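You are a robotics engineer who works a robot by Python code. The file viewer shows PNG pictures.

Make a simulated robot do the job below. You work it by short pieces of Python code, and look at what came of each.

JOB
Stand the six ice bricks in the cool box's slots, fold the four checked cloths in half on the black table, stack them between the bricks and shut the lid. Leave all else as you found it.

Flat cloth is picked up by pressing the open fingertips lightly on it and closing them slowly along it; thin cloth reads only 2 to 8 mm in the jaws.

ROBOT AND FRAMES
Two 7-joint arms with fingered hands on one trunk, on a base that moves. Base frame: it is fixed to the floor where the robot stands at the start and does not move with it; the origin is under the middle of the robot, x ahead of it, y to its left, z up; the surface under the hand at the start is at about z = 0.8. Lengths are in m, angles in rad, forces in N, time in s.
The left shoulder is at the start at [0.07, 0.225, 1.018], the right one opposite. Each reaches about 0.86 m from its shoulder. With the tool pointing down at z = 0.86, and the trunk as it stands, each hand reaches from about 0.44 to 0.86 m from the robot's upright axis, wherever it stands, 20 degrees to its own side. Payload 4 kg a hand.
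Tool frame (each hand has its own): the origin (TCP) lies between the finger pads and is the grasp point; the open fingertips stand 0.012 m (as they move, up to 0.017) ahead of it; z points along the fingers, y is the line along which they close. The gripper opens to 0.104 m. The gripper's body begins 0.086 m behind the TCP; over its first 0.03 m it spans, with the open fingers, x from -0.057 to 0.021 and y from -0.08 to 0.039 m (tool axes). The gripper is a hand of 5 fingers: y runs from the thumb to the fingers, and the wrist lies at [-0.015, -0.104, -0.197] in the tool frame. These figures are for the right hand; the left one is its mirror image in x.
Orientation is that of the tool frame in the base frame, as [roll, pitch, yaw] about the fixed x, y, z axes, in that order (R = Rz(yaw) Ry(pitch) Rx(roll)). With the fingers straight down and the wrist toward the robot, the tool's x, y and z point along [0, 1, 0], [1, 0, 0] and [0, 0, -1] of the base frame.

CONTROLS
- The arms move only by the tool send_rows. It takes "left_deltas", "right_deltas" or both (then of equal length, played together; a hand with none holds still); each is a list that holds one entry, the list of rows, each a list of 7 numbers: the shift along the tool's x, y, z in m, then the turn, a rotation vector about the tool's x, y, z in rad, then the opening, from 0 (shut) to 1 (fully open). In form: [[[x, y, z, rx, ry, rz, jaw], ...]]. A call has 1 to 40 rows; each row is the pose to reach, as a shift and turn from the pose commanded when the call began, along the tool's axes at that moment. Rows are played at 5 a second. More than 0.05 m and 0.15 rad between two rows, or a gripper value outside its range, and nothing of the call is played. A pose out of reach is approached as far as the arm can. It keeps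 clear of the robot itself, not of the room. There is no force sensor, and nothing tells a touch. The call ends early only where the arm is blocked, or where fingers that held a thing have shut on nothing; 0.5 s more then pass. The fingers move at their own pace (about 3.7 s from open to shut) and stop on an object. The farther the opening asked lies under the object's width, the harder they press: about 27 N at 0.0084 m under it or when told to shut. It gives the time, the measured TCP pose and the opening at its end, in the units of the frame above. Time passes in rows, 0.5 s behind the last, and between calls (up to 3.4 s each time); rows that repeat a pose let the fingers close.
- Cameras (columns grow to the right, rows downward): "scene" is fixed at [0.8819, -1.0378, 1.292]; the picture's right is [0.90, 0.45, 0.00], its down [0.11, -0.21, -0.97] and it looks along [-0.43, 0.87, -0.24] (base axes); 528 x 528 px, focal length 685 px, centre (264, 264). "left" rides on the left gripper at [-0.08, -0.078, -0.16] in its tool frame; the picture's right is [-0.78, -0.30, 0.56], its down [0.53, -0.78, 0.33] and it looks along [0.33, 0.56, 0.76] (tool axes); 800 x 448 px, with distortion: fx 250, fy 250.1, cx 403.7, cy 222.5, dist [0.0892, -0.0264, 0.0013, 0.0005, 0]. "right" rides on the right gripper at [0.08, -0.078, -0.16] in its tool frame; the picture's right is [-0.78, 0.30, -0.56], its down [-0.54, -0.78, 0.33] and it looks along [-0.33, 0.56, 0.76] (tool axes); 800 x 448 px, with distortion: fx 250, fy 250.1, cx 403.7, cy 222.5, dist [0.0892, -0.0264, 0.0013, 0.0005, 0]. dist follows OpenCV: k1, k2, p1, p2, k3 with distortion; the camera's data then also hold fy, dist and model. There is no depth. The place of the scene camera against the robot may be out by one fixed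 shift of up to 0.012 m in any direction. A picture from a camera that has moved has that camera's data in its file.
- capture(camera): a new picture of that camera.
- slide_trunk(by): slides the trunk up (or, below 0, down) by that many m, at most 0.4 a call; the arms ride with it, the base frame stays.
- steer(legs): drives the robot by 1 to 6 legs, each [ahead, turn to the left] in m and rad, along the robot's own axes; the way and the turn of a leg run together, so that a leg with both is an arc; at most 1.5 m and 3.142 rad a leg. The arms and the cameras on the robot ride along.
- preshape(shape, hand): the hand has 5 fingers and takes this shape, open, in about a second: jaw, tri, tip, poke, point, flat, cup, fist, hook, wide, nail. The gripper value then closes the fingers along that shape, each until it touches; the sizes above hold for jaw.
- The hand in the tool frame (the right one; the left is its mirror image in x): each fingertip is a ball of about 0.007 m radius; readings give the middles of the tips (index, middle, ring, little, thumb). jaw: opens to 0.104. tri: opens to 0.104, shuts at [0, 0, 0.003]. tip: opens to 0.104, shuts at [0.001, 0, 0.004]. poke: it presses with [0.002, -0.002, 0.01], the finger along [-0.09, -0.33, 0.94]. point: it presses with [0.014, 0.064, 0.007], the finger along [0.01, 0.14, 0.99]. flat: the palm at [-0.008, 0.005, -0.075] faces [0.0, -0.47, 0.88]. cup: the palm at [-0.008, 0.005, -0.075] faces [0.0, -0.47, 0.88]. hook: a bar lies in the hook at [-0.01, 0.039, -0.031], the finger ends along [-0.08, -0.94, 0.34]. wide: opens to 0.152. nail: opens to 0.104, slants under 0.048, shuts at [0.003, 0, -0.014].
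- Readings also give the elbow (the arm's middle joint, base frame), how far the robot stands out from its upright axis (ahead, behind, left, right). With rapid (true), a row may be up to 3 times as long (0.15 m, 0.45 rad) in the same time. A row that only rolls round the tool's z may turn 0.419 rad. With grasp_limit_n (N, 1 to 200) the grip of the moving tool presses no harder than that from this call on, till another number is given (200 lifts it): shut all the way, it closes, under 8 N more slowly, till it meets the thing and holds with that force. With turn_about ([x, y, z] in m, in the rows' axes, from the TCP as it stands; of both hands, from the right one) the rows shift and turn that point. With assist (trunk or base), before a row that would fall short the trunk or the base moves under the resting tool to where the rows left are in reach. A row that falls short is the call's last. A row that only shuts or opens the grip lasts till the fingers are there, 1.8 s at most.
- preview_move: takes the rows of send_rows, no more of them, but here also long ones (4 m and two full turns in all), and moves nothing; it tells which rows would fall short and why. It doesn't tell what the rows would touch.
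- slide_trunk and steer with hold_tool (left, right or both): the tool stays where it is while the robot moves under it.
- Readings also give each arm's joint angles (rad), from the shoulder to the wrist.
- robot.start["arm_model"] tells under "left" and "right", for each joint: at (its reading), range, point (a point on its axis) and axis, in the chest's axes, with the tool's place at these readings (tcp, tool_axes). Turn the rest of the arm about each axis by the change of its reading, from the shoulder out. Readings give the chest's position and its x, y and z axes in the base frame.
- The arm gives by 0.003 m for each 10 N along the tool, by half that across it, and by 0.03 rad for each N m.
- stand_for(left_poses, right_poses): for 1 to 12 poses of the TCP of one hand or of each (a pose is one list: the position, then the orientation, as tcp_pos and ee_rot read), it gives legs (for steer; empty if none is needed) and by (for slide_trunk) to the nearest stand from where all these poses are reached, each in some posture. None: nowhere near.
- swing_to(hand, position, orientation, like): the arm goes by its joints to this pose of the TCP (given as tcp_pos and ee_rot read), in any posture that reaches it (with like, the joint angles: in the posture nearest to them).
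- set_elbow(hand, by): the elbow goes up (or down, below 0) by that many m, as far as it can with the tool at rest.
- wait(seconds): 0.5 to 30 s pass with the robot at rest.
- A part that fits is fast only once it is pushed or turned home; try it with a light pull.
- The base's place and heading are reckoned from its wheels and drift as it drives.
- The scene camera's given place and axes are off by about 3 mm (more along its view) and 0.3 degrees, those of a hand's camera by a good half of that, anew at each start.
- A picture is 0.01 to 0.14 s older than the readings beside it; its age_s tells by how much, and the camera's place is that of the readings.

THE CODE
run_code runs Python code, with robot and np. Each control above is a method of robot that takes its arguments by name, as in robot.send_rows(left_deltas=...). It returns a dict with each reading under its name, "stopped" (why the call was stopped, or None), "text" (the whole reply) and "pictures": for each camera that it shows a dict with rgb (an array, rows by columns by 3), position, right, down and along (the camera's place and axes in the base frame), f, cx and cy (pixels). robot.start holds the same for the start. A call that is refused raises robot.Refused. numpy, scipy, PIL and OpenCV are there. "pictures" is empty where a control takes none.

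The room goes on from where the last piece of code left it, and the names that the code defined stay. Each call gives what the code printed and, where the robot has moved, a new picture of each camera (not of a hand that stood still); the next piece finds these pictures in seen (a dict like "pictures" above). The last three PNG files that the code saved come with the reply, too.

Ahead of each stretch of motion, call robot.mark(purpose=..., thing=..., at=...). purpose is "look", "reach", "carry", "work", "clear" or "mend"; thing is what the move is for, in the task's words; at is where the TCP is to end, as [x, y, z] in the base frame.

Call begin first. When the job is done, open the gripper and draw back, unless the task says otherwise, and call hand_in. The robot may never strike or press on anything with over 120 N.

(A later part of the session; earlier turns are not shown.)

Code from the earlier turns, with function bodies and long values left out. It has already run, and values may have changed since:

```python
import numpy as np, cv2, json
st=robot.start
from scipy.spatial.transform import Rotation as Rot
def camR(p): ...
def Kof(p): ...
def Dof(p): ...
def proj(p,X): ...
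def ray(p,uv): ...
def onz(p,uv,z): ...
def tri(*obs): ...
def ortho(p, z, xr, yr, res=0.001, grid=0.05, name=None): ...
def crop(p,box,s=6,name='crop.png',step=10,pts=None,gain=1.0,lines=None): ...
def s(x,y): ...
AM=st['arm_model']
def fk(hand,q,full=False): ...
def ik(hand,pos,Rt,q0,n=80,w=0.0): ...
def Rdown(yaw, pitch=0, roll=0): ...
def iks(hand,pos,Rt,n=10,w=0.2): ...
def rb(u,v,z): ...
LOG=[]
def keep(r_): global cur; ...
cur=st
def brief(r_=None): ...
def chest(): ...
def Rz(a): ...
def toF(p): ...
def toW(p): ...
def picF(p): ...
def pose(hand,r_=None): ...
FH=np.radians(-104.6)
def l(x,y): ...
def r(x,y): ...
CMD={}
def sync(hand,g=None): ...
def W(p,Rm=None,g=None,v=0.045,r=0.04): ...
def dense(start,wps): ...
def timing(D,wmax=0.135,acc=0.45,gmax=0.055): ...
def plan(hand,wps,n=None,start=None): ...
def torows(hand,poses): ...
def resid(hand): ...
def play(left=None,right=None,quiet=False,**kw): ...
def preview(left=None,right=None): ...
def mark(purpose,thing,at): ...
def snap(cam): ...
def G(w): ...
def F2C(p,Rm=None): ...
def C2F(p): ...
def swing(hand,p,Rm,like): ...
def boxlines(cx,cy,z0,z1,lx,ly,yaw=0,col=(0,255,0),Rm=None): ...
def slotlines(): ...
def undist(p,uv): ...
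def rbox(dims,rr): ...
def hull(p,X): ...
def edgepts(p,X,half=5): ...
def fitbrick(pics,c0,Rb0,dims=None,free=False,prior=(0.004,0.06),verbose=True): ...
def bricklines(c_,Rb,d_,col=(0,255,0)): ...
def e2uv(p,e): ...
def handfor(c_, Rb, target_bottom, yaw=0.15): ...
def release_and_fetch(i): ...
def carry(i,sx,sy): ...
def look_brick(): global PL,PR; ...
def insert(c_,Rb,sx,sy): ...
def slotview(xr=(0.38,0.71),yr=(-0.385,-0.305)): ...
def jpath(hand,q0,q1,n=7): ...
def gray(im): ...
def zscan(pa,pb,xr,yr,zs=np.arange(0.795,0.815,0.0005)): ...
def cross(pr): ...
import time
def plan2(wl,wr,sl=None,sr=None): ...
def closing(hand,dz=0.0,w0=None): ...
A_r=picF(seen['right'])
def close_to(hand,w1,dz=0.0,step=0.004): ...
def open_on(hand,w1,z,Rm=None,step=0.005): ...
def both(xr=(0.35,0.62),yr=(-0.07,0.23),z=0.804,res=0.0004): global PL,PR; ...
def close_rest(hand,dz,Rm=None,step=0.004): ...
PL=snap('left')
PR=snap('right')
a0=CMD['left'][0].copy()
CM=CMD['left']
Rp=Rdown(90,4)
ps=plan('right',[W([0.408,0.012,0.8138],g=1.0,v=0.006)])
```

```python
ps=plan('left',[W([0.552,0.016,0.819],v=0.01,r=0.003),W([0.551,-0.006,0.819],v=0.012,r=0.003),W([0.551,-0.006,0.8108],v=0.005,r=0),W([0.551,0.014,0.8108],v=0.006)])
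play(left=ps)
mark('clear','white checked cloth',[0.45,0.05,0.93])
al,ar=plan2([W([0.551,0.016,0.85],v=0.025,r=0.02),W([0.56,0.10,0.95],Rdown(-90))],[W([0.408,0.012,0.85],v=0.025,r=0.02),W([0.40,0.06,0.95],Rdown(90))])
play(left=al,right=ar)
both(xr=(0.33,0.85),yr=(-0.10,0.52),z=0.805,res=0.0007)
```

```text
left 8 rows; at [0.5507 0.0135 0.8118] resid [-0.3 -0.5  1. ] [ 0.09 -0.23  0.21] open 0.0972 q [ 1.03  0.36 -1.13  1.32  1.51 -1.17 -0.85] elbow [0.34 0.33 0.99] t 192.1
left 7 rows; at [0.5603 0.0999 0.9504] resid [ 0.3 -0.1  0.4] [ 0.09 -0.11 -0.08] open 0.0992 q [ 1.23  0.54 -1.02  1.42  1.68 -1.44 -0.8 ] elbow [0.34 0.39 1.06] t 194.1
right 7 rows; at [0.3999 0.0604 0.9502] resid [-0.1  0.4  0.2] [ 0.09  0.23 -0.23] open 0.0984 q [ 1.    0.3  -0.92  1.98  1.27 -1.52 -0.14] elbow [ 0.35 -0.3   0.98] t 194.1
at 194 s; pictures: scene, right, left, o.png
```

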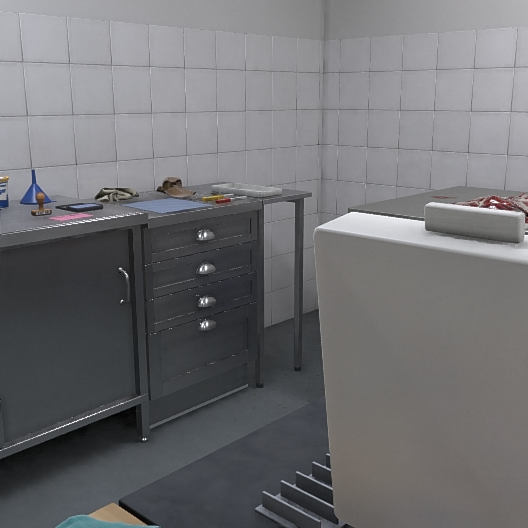

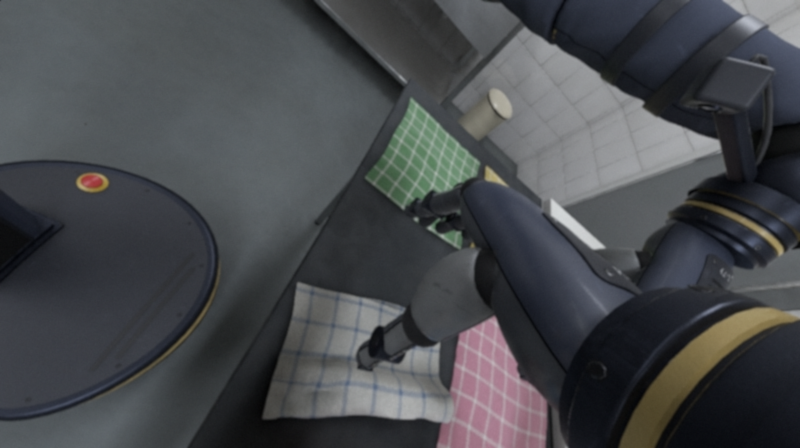

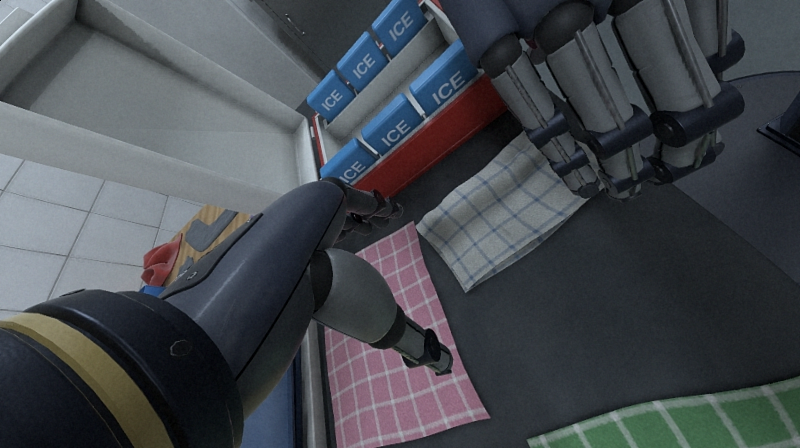

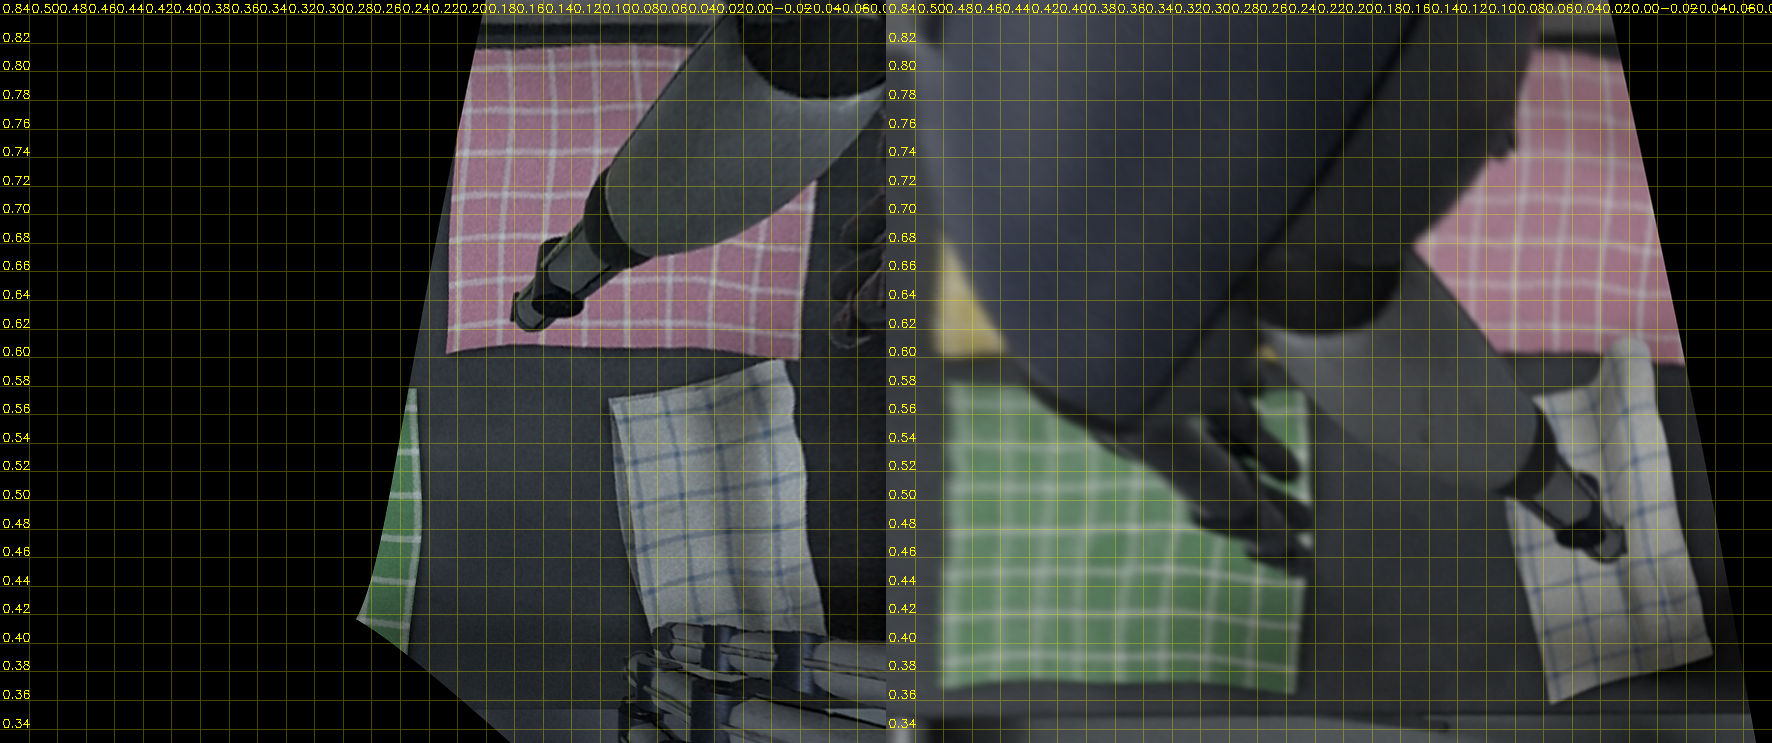

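```python
print(cur['clock'])
PWl,PWr=PL,PR
# which null-space aim does the controller follow?
def ikc(hand,pos,Rt,q0,n=60,gain=0.5,wt=None,pw=1):
    rg=np.array(AM[hand]['range']); q=np.array(q0,float); mid=rg.mean(1); half=(rg[:,1]-rg[:,0])/2
    wt=np.ones(7) if wt is None else wt
    for it in range(n):
        p,Rc,pts,axs=fk(hand,q,True)
        e=np.r_[pos-p,0.2*Rot.from_matrix(Rt@Rc.T).as_rotvec()]
        J=np.vstack([np.cross(axs,p-pts).T,0.2*axs.T]); Jp=J.T@np.linalg.inv(J@J.T+2e-5*np.eye(6)); dq=Jp@e
        if it<n-6: dq+=(np.eye(7)-Jp@J)@(-gain*wt*((q-mid)/half)**pw/half)
        s_=np.abs(dq).max()
        if s_>0.3: dq*=0.3/s_
        q=np.clip(q+dq,rg[:,0]+0.02,rg[:,1]-0.02)
    p,Rc,pts,axs=fk(hand,q,True)
    return q,np.linalg.norm(np.r_[pos-p,0.2*Rot.from_matrix(Rt@Rc.T).as_rotvec()]),pts
for k in (8,12,20,30,len(LOG)-12,len(LOG)-5,len(LOG)-1):
    for h_ in('right','left'):
        q=np.array(LOG[k][h_+'_joint angles']); p,Rm,pts,_=fk(h_,q,True); q1,e,pt1=ikc(h_,p,Rm,q,80,1.0)
        print(k,h_,np.round(q,2),np.round(pts[3],2),'->',np.round(q1,2),np.round(pt1[3],2))
print('column foot',[np.round(onz(P_,uv,z),3) for P_,uv in((PR,(62,226)),(A_r,(13,215))) for z in(0.15,0.25)],tri((PR,(62,226)),(A_r,(13,215))))
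print('stop button',tri((PR,(92,182)),(A_r,(51,162))))
```

```text
194.1
8 right [ 0.81  0.79 -0.74  1.91  1.59 -1.46 -0.73] [ 0.26 -0.45 -0.16] -> [ 0.94  0.87 -0.93  1.91  1.67 -1.33 -0.73] [ 0.26 -0.47 -0.12]
8 left [ 1.25  0.7  -0.99  1.9   1.46 -1.35 -0.04] [ 0.32  0.42 -0.07] -> [ 1.26  0.7  -1.01  1.9   1.47 -1.34 -0.03] [ 0.32  0.43 -0.07]
12 right [ 1.08  0.6  -0.71  1.54  1.61 -1.66 -0.8 ] [ 0.32 -0.4  -0.12] -> [ 1.17  0.67 -0.88  1.54  1.72 -1.54 -0.81] [ 0.32 -0.42 -0.09]
12 left [ 1.25  0.7  -0.99  1.9   1.46 -1.35 -0.04] [ 0.32  0.42 -0.07] -> [ 1.26  0.7  -1.01  1.9   1.47 -1.34 -0.03] [ 0.32  0.43 -0.07]
20 right [ 0.34  1.45 -0.43  1.79  1.22 -0.89  0.38] [ 0.1  -0.55 -0.04] -> [ 0.46  1.47 -0.58  1.79  1.23 -0.87  0.39] [ 0.1  -0.55 -0.03]
20 left [ 1.24  0.7  -0.99  1.9   1.46 -1.35 -0.04] [ 0.32  0.42 -0.07] -> [ 1.26  0.7  -1.01  1.9   1.47 -1.33 -0.03] [ 0.32  0.43 -0.07]
30 right [-0.99  2.22  0.67  1.27  2.7  -1.31 -1.68] [ 0.25 -0.48  0.1 ] -> [-1.05  2.19  0.79  1.27  2.62 -1.34 -1.63] [ 0.25 -0.49  0.09]
30 left [ 1.25  0.7  -0.99  1.9   1.46 -1.35 -0.04] [ 0.32  0.42 -0.07] -> [ 1.26  0.7  -1.01  1.9   1.47 -1.34 -0.03] [ 0.32  0.43 -0.07]
45 right [ 0.74  0.27 -1.08  1.86  0.94 -1.27 -0.18] [ 0.3  -0.3  -0.23] -> [ 0.98  0.36 -1.35  1.86  1.06 -1.05 -0.02] [ 0.34 -0.32 -0.17]
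45 left [ 1.05  0.4  -1.1   1.26  1.58 -1.3  -1.06] [ 0.34  0.34 -0.15] -> [ 1.    0.37 -1.    1.26  1.5  -1.36 -1.06] [ 0.34  0.33 -0.16]
52 right [ 0.76  0.52 -0.94  2.03  1.21 -1.36 -0.36] [ 0.28 -0.37 -0.21] -> [ 1.01  0.63 -1.24  2.03  1.33 -1.12 -0.28] [ 0.31 -0.4  -0.14]
52 left [ 1.02  0.37 -1.11  1.32  1.5  -1.18 -0.86] [ 0.34  0.33 -0.16] -> [ 0.98  0.35 -1.04  1.32  1.45 -1.23 -0.86] [ 0.34  0.32 -0.17]
56 right [ 1.    0.3  -0.92  1.98  1.27 -1.52 -0.14] [ 0.34 -0.31 -0.16] -> [ 1.27  0.44 -1.24  1.98  1.45 -1.21 -0.07] [ 0.36 -0.35 -0.08]
56 left [ 1.23  0.54 -1.02  1.42  1.68 -1.44 -0.8 ] [ 0.35  0.38 -0.09] -> [ 1.19  0.51 -0.94  1.42  1.63 -1.48 -0.8 ] [ 0.35  0.37 -0.1 ]
column foot [array([-0.105,  0.097,  0.15 ]), array([-0.061,  0.085,  0.25 ]), array([-0.114,  0.099,  0.15 ]), array([-0.062,  0.087,  0.25 ])] (array([-0.0581,  0.0851,  0.257 ]), [array([ 0.4, -0.3]), array([-0.5,  0.4])])
stop button (array([-0.0801,  0.1868,  0.2813]), [array([-0.2,  0.1]), array([ 0.3, -0.1])])
at 194 s; pictures: none, as the robot has not moved
```

```python
WT=np.array([1,1,1.45,1,1,0.75,1.])
def segd(P,lo,hi): return np.linalg.norm(np.maximum(0,np.maximum(lo-P,P-hi)),axis=1).min()
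OBS=[(np.array([0.383,-0.373,0.8]),np.array([0.70,-0.107,0.913])),(np.array([0.705,-0.375,0.87]),np.array([0.77,-0.105,1.0])),(np.array([0.722,-0.375,1.0]),np.array([0.80,-0.105,1.22])),(np.array([0.351,-0.65,0.75]),np.array([0.84,0.56,0.81]))]
Q0={'right':[0.8,0.4,-1.0,1.8,1.1,-1.3,-0.3],'left':[1.0,0.45,-1.1,1.3,1.55,-1.25,-0.95]}
def evalpose(stand,hand,p,Rm):
    x,y,hd,zc=stand; Rb_=Rz(np.radians(hd)); c=np.array([x,y,zc])
    pc=Rb_.T@(np.array(p)-c); Rc=Rb_.T@Rm
    wr_=pc+Rc@np.array([-0.015 if hand=='right' else 0.015,-0.104,-0.197]); sh=np.array([0.07,-0.225 if hand=='right' else 0.225,0])
    d_=np.linalg.norm(wr_-sh)
    if d_>0.64 or d_<0.24: return -1,None
    q,e,pts=ikc(hand,pc,Rc,Q0[hand],22,1.0,WT)
    if e>0.002: return -1,None
    rg=np.array(AM[hand]['range']); mg=np.minimum(q-rg[:,0],rg[:,1]-q); mg[3]=min(q[3]-0.35,rg[3,1]-q[3])
    fore=np.linspace(pts[3],pts[5],7); arm=np.vstack([np.linspace(pts[1],pts[3],5),fore])
    cl=min(segd(arm@Rb_.T+c,*o) for o in OBS)-0.055
    cam=pc+Rc@np.array([0.08 if hand=='right' else -0.08,-0.078,-0.16])
    ch=segd(np.vstack([fore,cam]),np.array([-0.1,-0.16,-0.14]),np.array([0.125,0.16,0.1]))-0.05
    return min(mg.min()/0.25,cl/0.04,ch/0.04,1.5),(np.round(q,2),round(cl,3),round(ch,3),np.round(pts[3]@Rb_.T+c,2))
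RL=Rdown(-90); RR=Rdown(90)
def pair(x,y,z): return [('right',(x,y,z),RR),('left',(x+0.162,y,z),RL)]
TASK={'Gfold':pair(0.396,0.355,0.81)+pair(0.396,0.25,0.93)+pair(0.396,0.14,0.82),
'Pfold':pair(0.63,0.082,0.81)+pair(0.63,0.12,0.93)+pair(0.63,0.01,0.82),
'Yfold':pair(0.63,0.357,0.81)+pair(0.63,0.26,0.93)+pair(0.63,0.15,0.82),
'box':pair(0.45,-0.17,1.04)+pair(0.45,-0.19,0.93)+pair(0.45,-0.275,0.835),
'Pget':pair(0.63,0.0,0.81)+pair(0.63,0.0,0.95),'Yget':pair(0.63,0.14,0.81)+pair(0.63,0.14,0.95),
'Wget':pair(0.41,-0.02,0.81),'Gget':pair(0.396,0.13,0.81)}
def score(stand,t):
    s_=9
    for h_,p,Rm in TASK[t]:
        s_=min(s_,evalpose(stand,h_,p,Rm)[0])
        if s_<0: break
    return s_
t0=time.time(); RES={}
for zc in(1.147,1.22):
  for x in(0.0,0.06,0.12,0.18,0.24):
    for y in(0.0,0.06,0.12):
      for hd in(-15,0,15,30):
        stand=(x,y,hd,zc); RES[stand]={t:score(stand,t) for t in TASK}
print(time.time()-t0)
for k,v in RES.items():
    ok={t:round(float(s_),1) for t,s_ in v.items() if s_>0.35}
    if len(ok)>=3 or 'Yfold' in ok or 'Gfold' in ok: print(k,ok)
```

```text
7.4912190437316895
(0.0, 0.12, 0, 1.147) {'Gfold': 0.5, 'Wget': 0.8, 'Gget': 0.4}
(0.0, 0.06, 15, 1.22) {'Gfold': 0.9, 'Gget': 0.9}
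(0.0, 0.12, 0, 1.22) {'Gfold': 1.0, 'Wget': 0.7, 'Gget': 1.1}
(0.0, 0.12, 15, 1.22) {'Gfold': 0.9, 'Gget': 0.7}
(0.06, 0.0, -15, 1.22) {'box': 0.7, 'Wget': 0.8, 'Gget': 0.7}
(0.06, 0.06, 0, 1.22) {'Gfold': 0.4, 'Wget': 1.0, 'Gget': 0.6}
(0.06, 0.06, 15, 1.22) {'Gfold': 0.4, 'Wget': 0.5, 'Gget': 0.5}
(0.06, 0.06, 30, 1.22) {'Gfold': 0.5, 'Gget': 0.4}
(0.06, 0.12, 0, 1.22) {'Gfold': 0.9, 'Wget': 1.0, 'Gget': 0.8}
(0.06, 0.12, 15, 1.22) {'Gfold': 0.4, 'Gget': 1.0}
(0.12, 0.06, -15, 1.22) {'box': 0.5, 'Yget': 0.5, 'Wget': 0.9, 'Gget': 0.4}
(0.12, 0.06, 30, 1.22) {'Gfold': 0.4, 'Gget': 0.5}
(0.12, 0.12, -15, 1.22) {'Yget': 1.0, 'Wget': 1.0, 'Gget': 0.7}
(0.18, 0.0, -15, 1.22) {'box': 0.6, 'Yget': 0.5, 'Wget': 0.5}
(0.18, 0.06, -15, 1.22) {'box': 0.7, 'Yget': 0.6, 'Wget': 0.8}
(0.18, 0.12, 0, 1.22) {'Yfold': 0.6, 'Yget': 0.6, 'Wget': 0.5}
(0.24, 0.06, 15, 1.22) {'Yfold': 0.5, 'Yget': 0.6}
(0.24, 0.12, 0, 1.22) {'Yfold': 0.5, 'Yget': 0.5}
(0.24, 0.12, 15, 1.22) {'Yfold': 0.6, 'Yget': 0.9}
at 194 s; pictures: none, as the robot has not moved
```

```python
for stand in((0.18,0.06,-15,1.22),(0.18,0.12,0,1.22),(0.24,0.12,-15,1.25)):
    print(stand)
    for h_,p,Rm in TASK['Pfold']: print('  ',h_,np.round(p,2),evalpose(stand,h_,p,Rm))
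t0=time.time()
for zc in(1.18,1.22,1.27):
  for x in(0.04,0.09,0.14,0.18,0.22,0.26):
    for y in(0.04,0.08,0.12,0.16,0.2):
      for hd in(-30,-20,-10,0,10):
        stand=(x,y,hd,zc); RES[stand]={t:score(stand,t) for t in TASK}
print(time.time()-t0)
for k,v in RES.items():
    ok={t:round(float(s_),1) for t,s_ in v.items() if s_>0.3}
    if len(ok)>=4 or 'Pfold' in ok: print(k,ok)
```

```text
(0.18, 0.06, -15, 1.22)
   right [0.63 0.08 0.81] (np.float64(0.5450313528876661), (array([ 0.77,  0.05, -1.12,  1.35,  1.17, -1.22, -0.83]), np.float64(0.022), np.float64(0.163), array([ 0.42, -0.23,  0.99])))
   left [0.79 0.08 0.81] (1.5, (array([ 0.73,  0.51, -0.68,  1.21,  1.33, -1.25, -1.04]), np.float64(0.142), np.float64(0.223), array([0.54, 0.35, 1.01])))
   right [0.63 0.12 0.93] (1.5, (array([ 1.  , -0.01, -1.15,  1.47,  1.27, -1.32, -0.57]), np.float64(0.079), np.float64(0.182), array([ 0.47, -0.23,  1.05])))
   left [0.79 0.12 0.93] (1.5, (array([ 0.85,  0.68, -0.65,  1.42,  1.45, -1.42, -0.88]), np.float64(0.192), np.float64(0.255), array([0.56, 0.4 , 1.06])))
   right [0.63 0.01 0.82] (np.float64(0.2081599342477017), (array([ 0.78,  0.22, -1.07,  1.45,  1.26, -1.26, -0.9 ]), np.float64(0.008), np.float64(0.183), array([ 0.4 , -0.29,  1.  ])))
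   left [0.79 0.01 0.82] (1.5, (array([ 0.8 ,  0.37, -0.74,  1.14,  1.25, -1.23, -0.95]), np.float64(0.148), np.float64(0.208), array([0.56, 0.3 , 1.01])))
(0.18, 0.12, 0, 1.22)
   right [0.63 0.08 0.81] (np.float64(0.733625780639467), (array([ 0.67,  0.53, -1.01,  1.68,  1.25, -1.15, -0.74]), np.float64(0.029), np.float64(0.209), array([ 0.44, -0.26,  1.  ])))
   left [0.79 0.08 0.81] (np.float64(1.2920990105483572), (array([ 0.93, -0.08, -0.61,  0.68,  1.04, -1.29, -1.24]), np.float64(0.142), np.float64(0.174), array([0.52, 0.31, 1.04])))
   right [0.63 0.12 0.93] (1.5, (array([ 0.91,  0.48, -1.03,  1.83,  1.33, -1.29, -0.47]), np.float64(0.073), np.float64(0.195), array([ 0.49, -0.24,  1.04])))
   left [0.79 0.12 0.93] (1.5, (array([ 1.05,  0.13, -0.76,  1.02,  1.27, -1.45, -0.98]), np.float64(0.203), np.float64(0.205), array([0.54, 0.38, 1.07])))
   right [0.63 0.01 0.82] (np.float64(0.20818767604199057), (array([ 0.62,  0.69, -0.9 ,  1.74,  1.37, -1.19, -0.87]), np.float64(0.008), np.float64(0.216), array([ 0.41, -0.3 ,  1.01])))
   left [0.79 0.01 0.82] (np.float64(0.10284288889448323), (array([ 1.04, -0.31, -0.39,  0.38,  0.81, -1.21, -1.3 ]), np.float64(0.152), np.float64(0.174), array([0.53, 0.24, 1.08])))
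(0.24, 0.12, -15, 1.25)
   right [0.63 0.08 0.81] (np.float64(0.8791120195451458), (array([ 0.67,  0.29, -1.17,  1.61,  1.18, -1.16, -0.82]), np.float64(0.035), np.float64(0.177), array([ 0.43, -0.24,  1.  ])))
   left [0.79 0.08 0.81] (1.5, (array([ 0.66,  0.49, -0.83,  1.37,  1.25, -1.1 , -0.85]), np.float64(0.142), np.float64(0.215), array([0.59, 0.41, 1.02])))
   right [0.63 0.12 0.93] (1.5, (array([ 0.9 ,  0.24, -1.2 ,  1.78,  1.26, -1.27, -0.51]), np.float64(0.075), np.float64(0.146), array([ 0.48, -0.24,  1.05])))
   left [0.79 0.12 0.93] (1.5, (array([ 0.78,  0.67, -0.79,  1.63,  1.38, -1.27, -0.67]), np.float64(0.206), np.float64(0.248), array([0.61, 0.46, 1.07])))
   right [0.63 0.01 0.82] (np.float64(0.2081279080826495), (array([ 0.66,  0.45, -1.08,  1.67,  1.28, -1.21, -0.93]), np.float64(0.008), np.float64(0.196), array([ 0.4 , -0.29,  1.01])))
   left [0.79 0.01 0.82] (1.5, (array([ 0.74,  0.33, -0.88,  1.27,  1.16, -1.1 , -0.76]), np.float64(0.152), np.float64(0.195), array([0.6 , 0.35, 1.02])))
43.37354755401611
(0.12, 0.06, -15, 1.22) {'box': 0.5, 'Yget': 0.5, 'Wget': 0.9, 'Gget': 0.4}
(0.09, 0.16, -20, 1.18) {'Gfold': 0.4, 'Yget': 0.7, 'Wget': 0.8, 'Gget': 0.7}
(0.09, 0.2, -20, 1.18) {'Gfold': 0.9, 'Yget': 1.0, 'Wget': 0.9, 'Gget': 0.9}
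(0.14, 0.16, -30, 1.18) {'box': 0.7, 'Yget': 0.3, 'Wget': 0.8, 'Gget': 0.7}
(0.09, 0.16, -20, 1.22) {'Gfold': 0.4, 'Yget': 0.5, 'Wget': 1.0, 'Gget': 1.1}
(0.09, 0.2, -20, 1.22) {'Gfold': 0.9, 'Yget': 0.7, 'Wget': 1.0, 'Gget': 1.3}
(0.14, 0.08, -20, 1.22) {'box': 0.7, 'Yget': 0.5, 'Wget': 0.9, 'Gget': 0.5}
(0.14, 0.2, -10, 1.22) {'Yfold': 0.3, 'Yget': 0.7, 'Wget': 1.0, 'Gget': 1.0}
(0.18, 0.12, -30, 1.22) {'box': 0.7, 'Yget': 0.4, 'Wget': 0.9, 'Gget': 0.6}
(0.18, 0.12, -20, 1.22) {'box': 0.4, 'Yget': 0.6, 'Wget': 1.0, 'Gget': 0.4}
(0.18, 0.16, -30, 1.22) {'box': 0.7, 'Yget': 0.8, 'Wget': 0.9, 'Gget': 0.8}
(0.18, 0.16, 0, 1.22) {'Yfold': 0.7, 'Yget': 0.7, 'Wget': 0.6, 'Gget': 0.6}
(0.18, 0.2, -10, 1.22) {'Yfold': 0.7, 'Yget': 0.6, 'Wget': 1.0, 'Gget': 0.9}
(0.18, 0.2, 0, 1.22) {'Yfold': 0.9, 'Yget': 0.8, 'Wget': 0.8, 'Gget': 0.5}
(0.22, 0.12, -30, 1.22) {'box': 0.7, 'Yget': 0.5, 'Wget': 0.9, 'Gget': 0.4}
(0.22, 0.16, -30, 1.22) {'box': 0.7, 'Yget': 0.5, 'Wget': 1.0, 'Gget': 0.7}
(0.22, 0.16, -10, 1.22) {'Yfold': 0.6, 'Yget': 0.5, 'Wget': 0.6, 'Gget': 0.4}
(0.22, 0.16, 0, 1.22) {'Yfold': 0.7, 'Yget': 0.7, 'Wget': 0.3, 'Gget': 0.3}
(0.22, 0.2, -10, 1.22) {'Yfold': 0.6, 'Yget': 0.6, 'Wget': 0.7, 'Gget': 0.5}
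(0.26, 0.2, -30, 1.22) {'box': 0.3, 'Yget': 0.3, 'Wget': 1.0, 'Gget': 0.7}
(0.26, 0.2, -20, 1.22) {'Yfold': 0.5, 'Yget': 0.4, 'Wget': 0.7, 'Gget': 0.5}
(0.14, 0.2, -20, 1.27) {'Gfold': 0.4, 'Yget': 1.4, 'Wget': 1.0, 'Gget': 1.5}
(0.18, 0.04, -20, 1.27) {'box': 0.7, 'Yget': 0.3, 'Wget': 1.0, 'Gget': 0.7}
(0.18, 0.04, -10, 1.27) {'box': 0.5, 'Yget': 1.2, 'Wget': 1.0, 'Gget': 0.5}
(0.18, 0.08, -20, 1.27) {'box': 0.7, 'Yget': 0.8, 'Wget': 1.0, 'Gget': 0.8}
(0.18, 0.12, 0, 1.27) {'Yfold': 0.4, 'Yget': 1.0, 'Wget': 1.0, 'Gget': 0.9}
(0.18, 0.16, -30, 1.27) {'box': 0.6, 'Yget': 0.6, 'Wget': 1.0, 'Gget': 1.3}
(0.18, 0.16, 0, 1.27) {'Yfold': 0.9, 'Yget': 0.5, 'Wget': 1.0, 'Gget': 1.2}
(0.18, 0.2, -10, 1.27) {'Yfold': 0.6, 'Yget': 1.3, 'Wget': 1.0, 'Gget': 1.4}
(0.22, 0.04, -20, 1.27) {'box': 0.5, 'Yget': 0.8, 'Wget': 1.0, 'Gget': 0.5}
(0.22, 0.08, -30, 1.27) {'box': 0.7, 'Yget': 0.4, 'Wget': 1.0, 'Gget': 0.8}
(0.22, 0.08, -20, 1.27) {'box': 0.7, 'Yget': 1.1, 'Wget': 1.0, 'Gget': 0.6}
(0.22, 0.08, 10, 1.27) {'Yfold': 0.3, 'Yget': 1.2, 'Wget': 0.6, 'Gget': 0.5}
(0.22, 0.12, -30, 1.27) {'box': 0.7, 'Yget': 0.7, 'Wget': 1.0, 'Gget': 1.0}
(0.22, 0.12, -20, 1.27) {'box': 0.4, 'Yget': 1.1, 'Wget': 1.0, 'Gget': 0.8}
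(0.22, 0.12, 0, 1.27) {'Yfold': 0.7, 'Yget': 1.2, 'Wget': 0.8, 'Gget': 0.8}
(0.22, 0.12, 10, 1.27) {'Yfold': 0.9, 'Yget': 0.8, 'Wget': 0.6, 'Gget': 0.9}
(0.22, 0.16, -30, 1.27) {'box': 0.7, 'Yget': 1.1, 'Wget': 1.0, 'Gget': 1.2}
(0.22, 0.16, -10, 1.27) {'Yfold': 0.4, 'Yget': 1.2, 'Wget': 1.0, 'Gget': 1.1}
(0.22, 0.16, 0, 1.27) {'Yfold': 1.3, 'Yget': 1.3, 'Wget': 0.9, 'Gget': 0.9}
(0.22, 0.16, 10, 1.27) {'Yfold': 0.6, 'Yget': 0.3, 'Wget': 0.7, 'Gget': 0.7}
(0.22, 0.2, -10, 1.27) {'Yfold': 0.9, 'Yget': 1.2, 'Wget': 1.0, 'Gget': 1.1}
(0.22, 0.2, 0, 1.27) {'Yfold': 1.5, 'Yget': 1.4, 'Wget': 1.0, 'Gget': 0.8}
(0.26, 0.04, -30, 1.27) {'box': 0.5, 'Yget': 0.4, 'Wget': 0.9, 'Gget': 0.6}
(0.26, 0.08, -30, 1.27) {'box': 0.7, 'Yget': 0.8, 'Wget': 1.0, 'Gget': 0.7}
(0.26, 0.08, 10, 1.27) {'Yfold': 1.1, 'Yget': 1.1, 'Wget': 0.4, 'Gget': 0.3}
(0.26, 0.12, -30, 1.27) {'box': 0.7, 'Yget': 1.0, 'Wget': 1.0, 'Gget': 0.9}
(0.26, 0.12, -20, 1.27) {'box': 0.5, 'Yget': 1.0, 'Wget': 1.0, 'Gget': 0.7}
(0.26, 0.12, 0, 1.27) {'Yfold': 1.0, 'Yget': 1.1, 'Wget': 0.6, 'Gget': 0.7}
(0.26, 0.12, 10, 1.27) {'Yfold': 1.2, 'Yget': 1.3, 'Wget': 0.5, 'Gget': 0.7}
(0.26, 0.16, -30, 1.27) {'box': 0.7, 'Yget': 1.0, 'Wget': 1.0, 'Gget': 1.0}
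(0.26, 0.16, -10, 1.27) {'Yfold': 0.7, 'Yget': 1.1, 'Wget': 0.9, 'Gget': 1.0}
(0.26, 0.16, 0, 1.27) {'Yfold': 1.4, 'Yget': 1.2, 'Wget': 0.7, 'Gget': 0.7}
(0.26, 0.16, 10, 1.27) {'Yfold': 1.3, 'Yget': 1.1, 'Wget': 0.6, 'Gget': 0.5}
(0.26, 0.2, -20, 1.27) {'Yfold': 0.5, 'Yget': 1.1, 'Wget': 1.0, 'Gget': 1.1}
(0.26, 0.2, -10, 1.27) {'Yfold': 1.2, 'Yget': 1.2, 'Wget': 1.0, 'Gget': 0.8}
(0.26, 0.2, 0, 1.27) {'Yfold': 1.5, 'Yget': 1.4, 'Wget': 0.8, 'Gget': 0.6}
(0.26, 0.2, 10, 1.27) {'Yfold': 0.9, 'Yget': 0.7, 'Wget': 0.7, 'Gget': 0.4}
at 194 s; pictures: none, as the robot has not moved
```

```python
def pairs(x,y,z): return [('left',(x,y,z),RL),('right',(x+0.162,y,z),RR)]
TASK['Pfold']=pair(0.63,0.082,0.81)+pair(0.63,0.15,0.93)+pair(0.63,0.045,0.82)
TASK['Yfold']=pair(0.63,0.357,0.81)+pair(0.63,0.30,0.93)+pair(0.63,0.19,0.82)
TASK['Pget']=pair(0.63,0.035,0.81)+pair(0.63,0.035,0.95); TASK['Yget']=pair(0.63,0.18,0.81)+pair(0.63,0.18,0.95)
TASK['Gswap']=pairs(0.396,0.355,0.81)+pairs(0.396,0.27,0.93)+pairs(0.396,0.16,0.82)
TASK['Gfold']=pair(0.396,0.355,0.81)+pair(0.396,0.30,0.93)+pair(0.396,0.19,0.82)
for zc in(1.25,1.28):
  for x,y in((0.2,0.15),(0.22,0.15),(0.22,0.18),(0.24,0.17)):
    for hd in(0,-7,-14,-30,-36):
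        stand=(x,y,hd,zc); print(stand,{t:round(float(score(stand,t)),1) for t in (('Gswap','Pfold','Yfold') if hd>-20 else ('box','Pget','Yget','Wget','Gget'))})
  for d_ in(0.04,0.08,0.12,0.16): 
    stand=(d_*np.cos(0.64),d_*np.sin(0.64),36.7,zc); print(np.round(stand,2),round(score(stand,'Gfold'),2))
```

```text
(0.2, 0.15, 0, 1.25) {'Gswap': -1.0, 'Pfold': 0.6, 'Yfold': 1.1}
(0.2, 0.15, -7, 1.25) {'Gswap': -1.0, 'Pfold': 0.6, 'Yfold': 0.5}
(0.2, 0.15, -14, 1.25) {'Gswap': -1.0, 'Pfold': 0.6, 'Yfold': -1.0}
(0.2, 0.15, -30, 1.25) {'box': 0.7, 'Pget': 0.4, 'Yget': 0.5, 'Wget': 1.0, 'Gget': 1.0}
(0.2, 0.15, -36, 1.25) {'box': 0.7, 'Pget': 0.4, 'Yget': -1.0, 'Wget': 1.0, 'Gget': 1.0}
(0.22, 0.15, 0, 1.25) {'Gswap': -1.0, 'Pfold': 0.6, 'Yfold': 1.0}
(0.22, 0.15, -7, 1.25) {'Gswap': -1.0, 'Pfold': 0.6, 'Yfold': 0.6}
(0.22, 0.15, -14, 1.25) {'Gswap': -1.0, 'Pfold': 0.6, 'Yfold': -1.0}
(0.22, 0.15, -30, 1.25) {'box': 0.7, 'Pget': 0.4, 'Yget': 0.7, 'Wget': 1.0, 'Gget': 0.9}
(0.22, 0.15, -36, 1.25) {'box': 0.7, 'Pget': 0.4, 'Yget': 0.2, 'Wget': 1.0, 'Gget': 0.9}
(0.22, 0.18, 0, 1.25) {'Gswap': -1.0, 'Pfold': 0.6, 'Yfold': 1.1}
(0.22, 0.18, -7, 1.25) {'Gswap': -1.0, 'Pfold': 0.6, 'Yfold': 1.0}
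(0.22, 0.18, -14, 1.25) {'Gswap': -1.0, 'Pfold': 0.6, 'Yfold': 0.4}
(0.22, 0.18, -30, 1.25) {'box': 0.5, 'Pget': 0.4, 'Yget': 1.0, 'Wget': 1.0, 'Gget': 1.1}
(0.22, 0.18, -36, 1.25) {'box': 0.7, 'Pget': 0.4, 'Yget': 0.5, 'Wget': 1.0, 'Gget': 1.0}
(0.24, 0.17, 0, 1.25) {'Gswap': -1.0, 'Pfold': 0.6, 'Yfold': 1.1}
(0.24, 0.17, -7, 1.25) {'Gswap': -1.0, 'Pfold': 0.6, 'Yfold': 0.9}
(0.24, 0.17, -14, 1.25) {'Gswap': -1.0, 'Pfold': 0.6, 'Yfold': 0.4}
(0.24, 0.17, -30, 1.25) {'box': 0.7, 'Pget': 0.4, 'Yget': 0.8, 'Wget': 1.0, 'Gget': 1.0}
(0.24, 0.17, -36, 1.25) {'box': 0.7, 'Pget': 0.4, 'Yget': 0.6, 'Wget': 1.0, 'Gget': 0.8}
[ 0.03  0.02 36.7   1.25] -1
[ 0.06  0.05 36.7   1.25] -1
[ 0.1   0.07 36.7   1.25] 0.49
[ 0.13  0.1  36.7   1.25] 0.61
(0.2, 0.15, 0, 1.28) {'Gswap': -1.0, 'Pfold': -0.3, 'Yfold': 1.0}
(0.2, 0.15, -7, 1.28) {'Gswap': -1.0, 'Pfold': 0.6, 'Yfold': 0.3}
(0.2, 0.15, -14, 1.28) {'Gswap': -1.0, 'Pfold': 0.6, 'Yfold': -1.0}
(0.2, 0.15, -30, 1.28) {'box': 0.7, 'Pget': 0.4, 'Yget': 0.3, 'Wget': 1.0, 'Gget': 1.3}
(0.2, 0.15, -36, 1.28) {'box': 0.7, 'Pget': 0.4, 'Yget': -1.0, 'Wget': 1.0, 'Gget': 1.4}
(0.22, 0.15, 0, 1.28) {'Gswap': -1.0, 'Pfold': 0.6, 'Yfold': 1.1}
(0.22, 0.15, -7, 1.28) {'Gswap': -1.0, 'Pfold': 0.6, 'Yfold': 0.5}
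(0.22, 0.15, -14, 1.28) {'Gswap': -1.0, 'Pfold': 0.6, 'Yfold': -1.0}
(0.22, 0.15, -30, 1.28) {'box': 0.7, 'Pget': 0.4, 'Yget': 0.6, 'Wget': 1.0, 'Gget': 1.3}
(0.22, 0.15, -36, 1.28) {'box': 0.7, 'Pget': 0.4, 'Yget': 0.1, 'Wget': 1.0, 'Gget': 1.2}
(0.22, 0.18, 0, 1.28) {'Gswap': -1.0, 'Pfold': 0.3, 'Yfold': 1.5}
(0.22, 0.18, -7, 1.28) {'Gswap': -1.0, 'Pfold': 0.6, 'Yfold': 0.9}
(0.22, 0.18, -14, 1.28) {'Gswap': -1.0, 'Pfold': 0.6, 'Yfold': 0.3}
(0.22, 0.18, -30, 1.28) {'box': 0.3, 'Pget': 0.4, 'Yget': 0.9, 'Wget': 1.0, 'Gget': 1.4}
(0.22, 0.18, -36, 1.28) {'box': 0.7, 'Pget': 0.4, 'Yget': 0.4, 'Wget': 1.0, 'Gget': 1.3}
(0.24, 0.17, 0, 1.28) {'Gswap': -1.0, 'Pfold': 0.6, 'Yfold': 1.5}
(0.24, 0.17, -7, 1.28) {'Gswap': -1.0, 'Pfold': 0.6, 'Yfold': 0.9}
(0.24, 0.17, -14, 1.28) {'Gswap': -1.0, 'Pfold': 0.6, 'Yfold': 0.3}
(0.24, 0.17, -30, 1.28) {'box': 0.6, 'Pget': 0.4, 'Yget': 1.0, 'Wget': 1.0, 'Gget': 1.3}
(0.24, 0.17, -36, 1.28) {'box': 0.7, 'Pget': 0.4, 'Yget': 0.5, 'Wget': 1.0, 'Gget': 1.1}
[ 0.03  0.02 36.7   1.28] -1
[ 0.06  0.05 36.7   1.28] -1
[ 0.1   0.07 36.7   1.28] -1
[ 0.13  0.1  36.7   1.28] 0.75
at 194 s; pictures: none, as the robot has not moved
```

```python
def basepose():
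    c,h=chest(); return toF(c),np.degrees((h-FH+np.pi)%(2*np.pi)-np.pi)
print(basepose())
def ride(fn,**kw):
    c0,h0=basepose(); r_=keep(fn(**kw)); c1,h1=basepose(); dR=Rz(np.radians(h1-h0))
    for k in CMD: CMD[k]=[c1+dR@(CMD[k][0]-c0),dR@CMD[k][1],CMD[k][2]]
    odd=[ln for ln in r_['text'].split('\n') if ln.split(':')[0] not in st and ln.strip()]
    print('base',c1,round(h1,1),odd,[resid(k) for k in CMD],cur['clock'])
mark('reach','green checked cloth',[0.396,0.355,0.81])
ride(robot.slide_trunk,by=0.115)
ride(robot.steer,legs=[[0,np.radians(36.7-basepose()[1])],[0.175,0]])
both(xr=(0.33,0.85),yr=(-0.14,0.56),z=0.804,res=0.0008)
```

```text
(array([-0.0001,  0.0004,  1.1464]), np.float64(1.3030517455053752))
base [0.0004 0.0005 1.2622] 1.3 [] [(array([ 0.1, -0.2, -1.7]), array([ 0.21, -0.11, -0.08])), (array([ 0.3, -0.3, -2.1]), array([ 0.09,  0.23, -0.29]))] 196.0
base [0.145  0.1099 1.2622] 36.5 [] [(array([-0.4, -0.6, -3.1]), array([-0.18,  0.22,  0.19])), (array([-0.5, -0.6, -2.8]), array([-0.17,  0.09,  0.27]))] 199.1
at 199 s; pictures: scene, right, left, o.png
```

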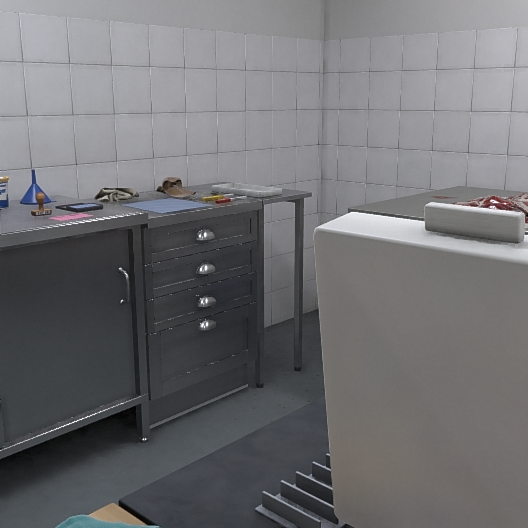

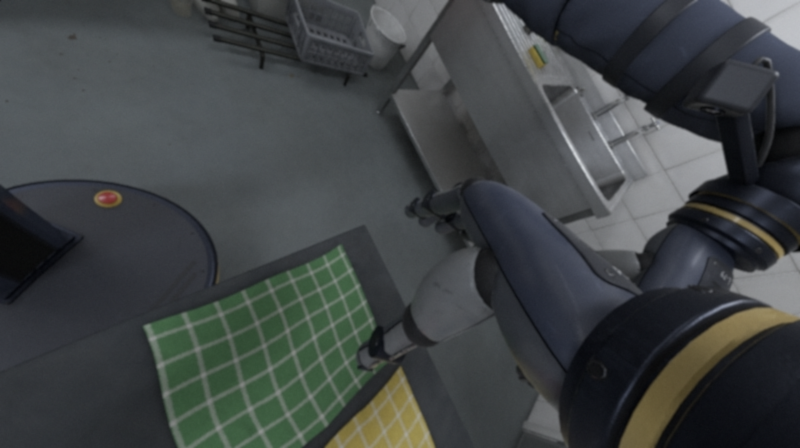

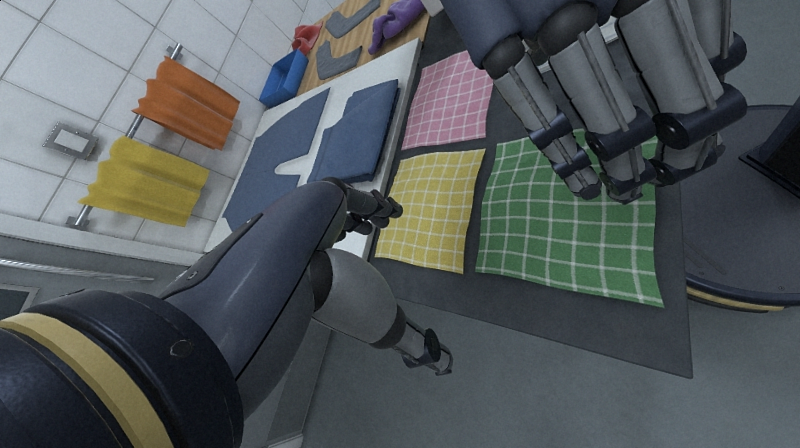

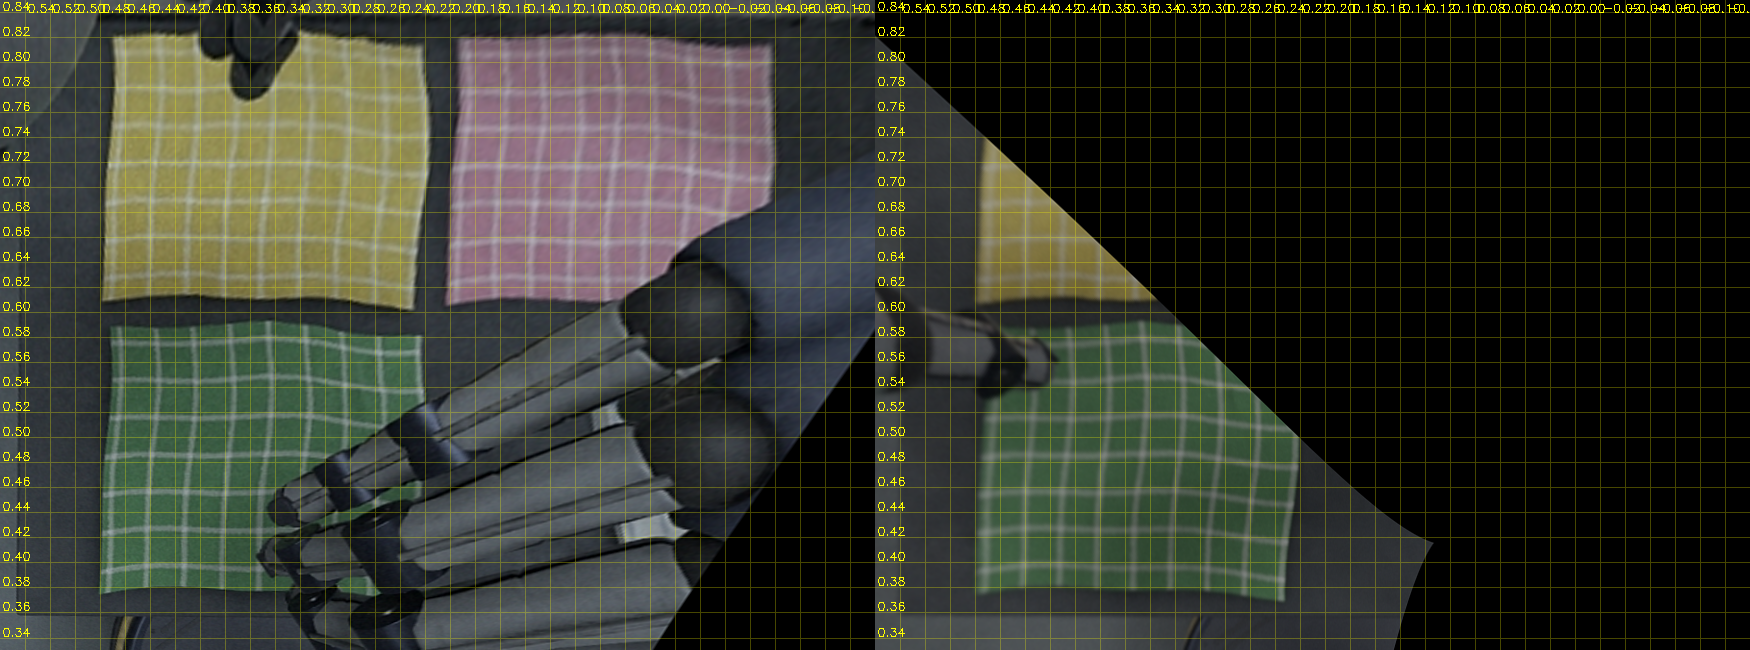

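```python
sync('left'); sync('right')
PG=(PL,PR)
RL=Rdown(-90.5,0.7); RR=Rdown(89.5,0.7); W0=0.066
def reach_pinch(pl,pr,Rl,Rr,w0,via=None,pv=True):
    wl=(via[0] if via else [])+[W(pl+[0,0,0.05],Rl,G(w0),r=0.03),W(pl+[0,0,0.010],v=0.025,r=0),W(pl,v=0.006)]
    wr=(via[1] if via else [])+[W(pr+[0,0,0.05],Rr,G(w0),r=0.03),W(pr+[0,0,0.010],v=0.025,r=0),W(pr,v=0.006)]
    return plan2(wl,wr)
def gather(hand,w1,follow=0.5,dz=0.0,step=0.0045,shut=False):
    p,Rm,g=CMD[hand]; w0=g*0.104; n=max(1,int(np.ceil((w0-w1)/step))); yh=Rm[:,1].copy(); yh[2]=0
    out=[(p+yh*follow*(w0-w)/2+[0,0,dz*(k+1)/n],Rm,G(w)) for k,w in enumerate(np.linspace(w0,w1,n+1)[1:])]
    if shut: out+=[(out[-1][0],Rm,0.0)]
    return out
pl=np.array([0.559,0.348-0.003,0.8110]); pr=np.array([0.403,0.355+0.003,0.8112])
al,ar=reach_pinch(pl,pr,RL,RR,W0)
bl,br=plan2([W(pl+[0,-0.02,0.12]),W([pl[0],0.29,0.93]),W([pl[0],0.18,0.82])],[W(pr+[0,0.02,0.12]),W([pr[0],0.29,0.93]),W([pr[0],0.18,0.82])],al[-1],ar[-1])
pv=preview(left=al+bl,right=ar+br)
if 'every row' in pv['text']:
    play(left=al,right=ar)
    mark('work','green checked cloth',pr)
    play(left=gather('left',0.038),right=gather('right',0.038))
    print(cur['left_fingertips']); print(cur['right_fingertips'])
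    both(xr=(0.35,0.62),yr=(0.20,0.50))
```

```text
every row is in reach
left fingertips at the last pose, as now bent (base frame): [[1.228, -0.396, 0.819], [1.222, -0.412, 0.818], [1.217, -0.428, 0.822], [1.217, -0.444, 0.841], [1.339, -0.432, 0.819]]
right fingertips at the last pose, as now bent (base frame): [[1.379, -0.275, 0.819], [1.375, -0.292, 0.818], [1.372, -0.308, 0.822], [1.364, -0.322, 0.84], [1.264, -0.25, 0.819]]
left 12 rows; at [0.5557 0.3427 0.8131] resid [-3.3 -2.3  2.1] [ 0.32 -0.12 -0.09] open 0.068 q [ 0.92  0.1  -1.25  1.    1.56 -1.32 -1.5 ] elbow [0.27 0.5  1.07] t 201.9
right 12 rows; at [0.4001 0.3557 0.8131] resid [-2.9 -2.3  1.9] [ 0.31 -0.17  0.22] open 0.0656 q [ 0.4   0.41 -1.19  1.97  0.3  -1.09  0.36] elbow [ 0.5  -0.05  0.98] t 201.9
STOPPED: stopped in row 7 (left hand): the held thing left the tool; the commanded pose is now the measured one
NOTE ['stopped in row 7 (left hand): the held thing left the tool; the commanded pose is now the measured one']
left 7 rows; at [0.5561 0.336  0.8135] resid [-2.9 -2.   2.5] [ 0.32 -0.12 -0.09] open 0.0356 q [ 0.92  0.09 -1.25  1.01  1.56 -1.32 -1.49] elbow [0.27 0.5  1.07] t 204.4
right 7 rows; at [0.4006 0.3631 0.8132] resid [-2.5 -1.9  2. ] [ 0.19 -0.17  0.22] open 0.0376 q [ 0.41  0.39 -1.18  1.95  0.3  -1.1   0.35] elbow [ 0.5  -0.04  0.98] t 204.4
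[[-0.0058, 0.0255, 0.0036], [0.0114, 0.0261, 0.0041], [0.0271, 0.0269, -0.0002], [0.043, 0.0279, -0.0127], [0.0001, -0.0262, 0.0021]]
[[0.0056, 0.0255, 0.0037], [-0.0115, 0.0258, 0.0037], [-0.027, 0.026, -0.0006], [-0.0432, 0.0285, -0.0116], [0.0006, -0.0271, 0.0029]]
at 204 s; pictures: scene, right, left, o.png
```

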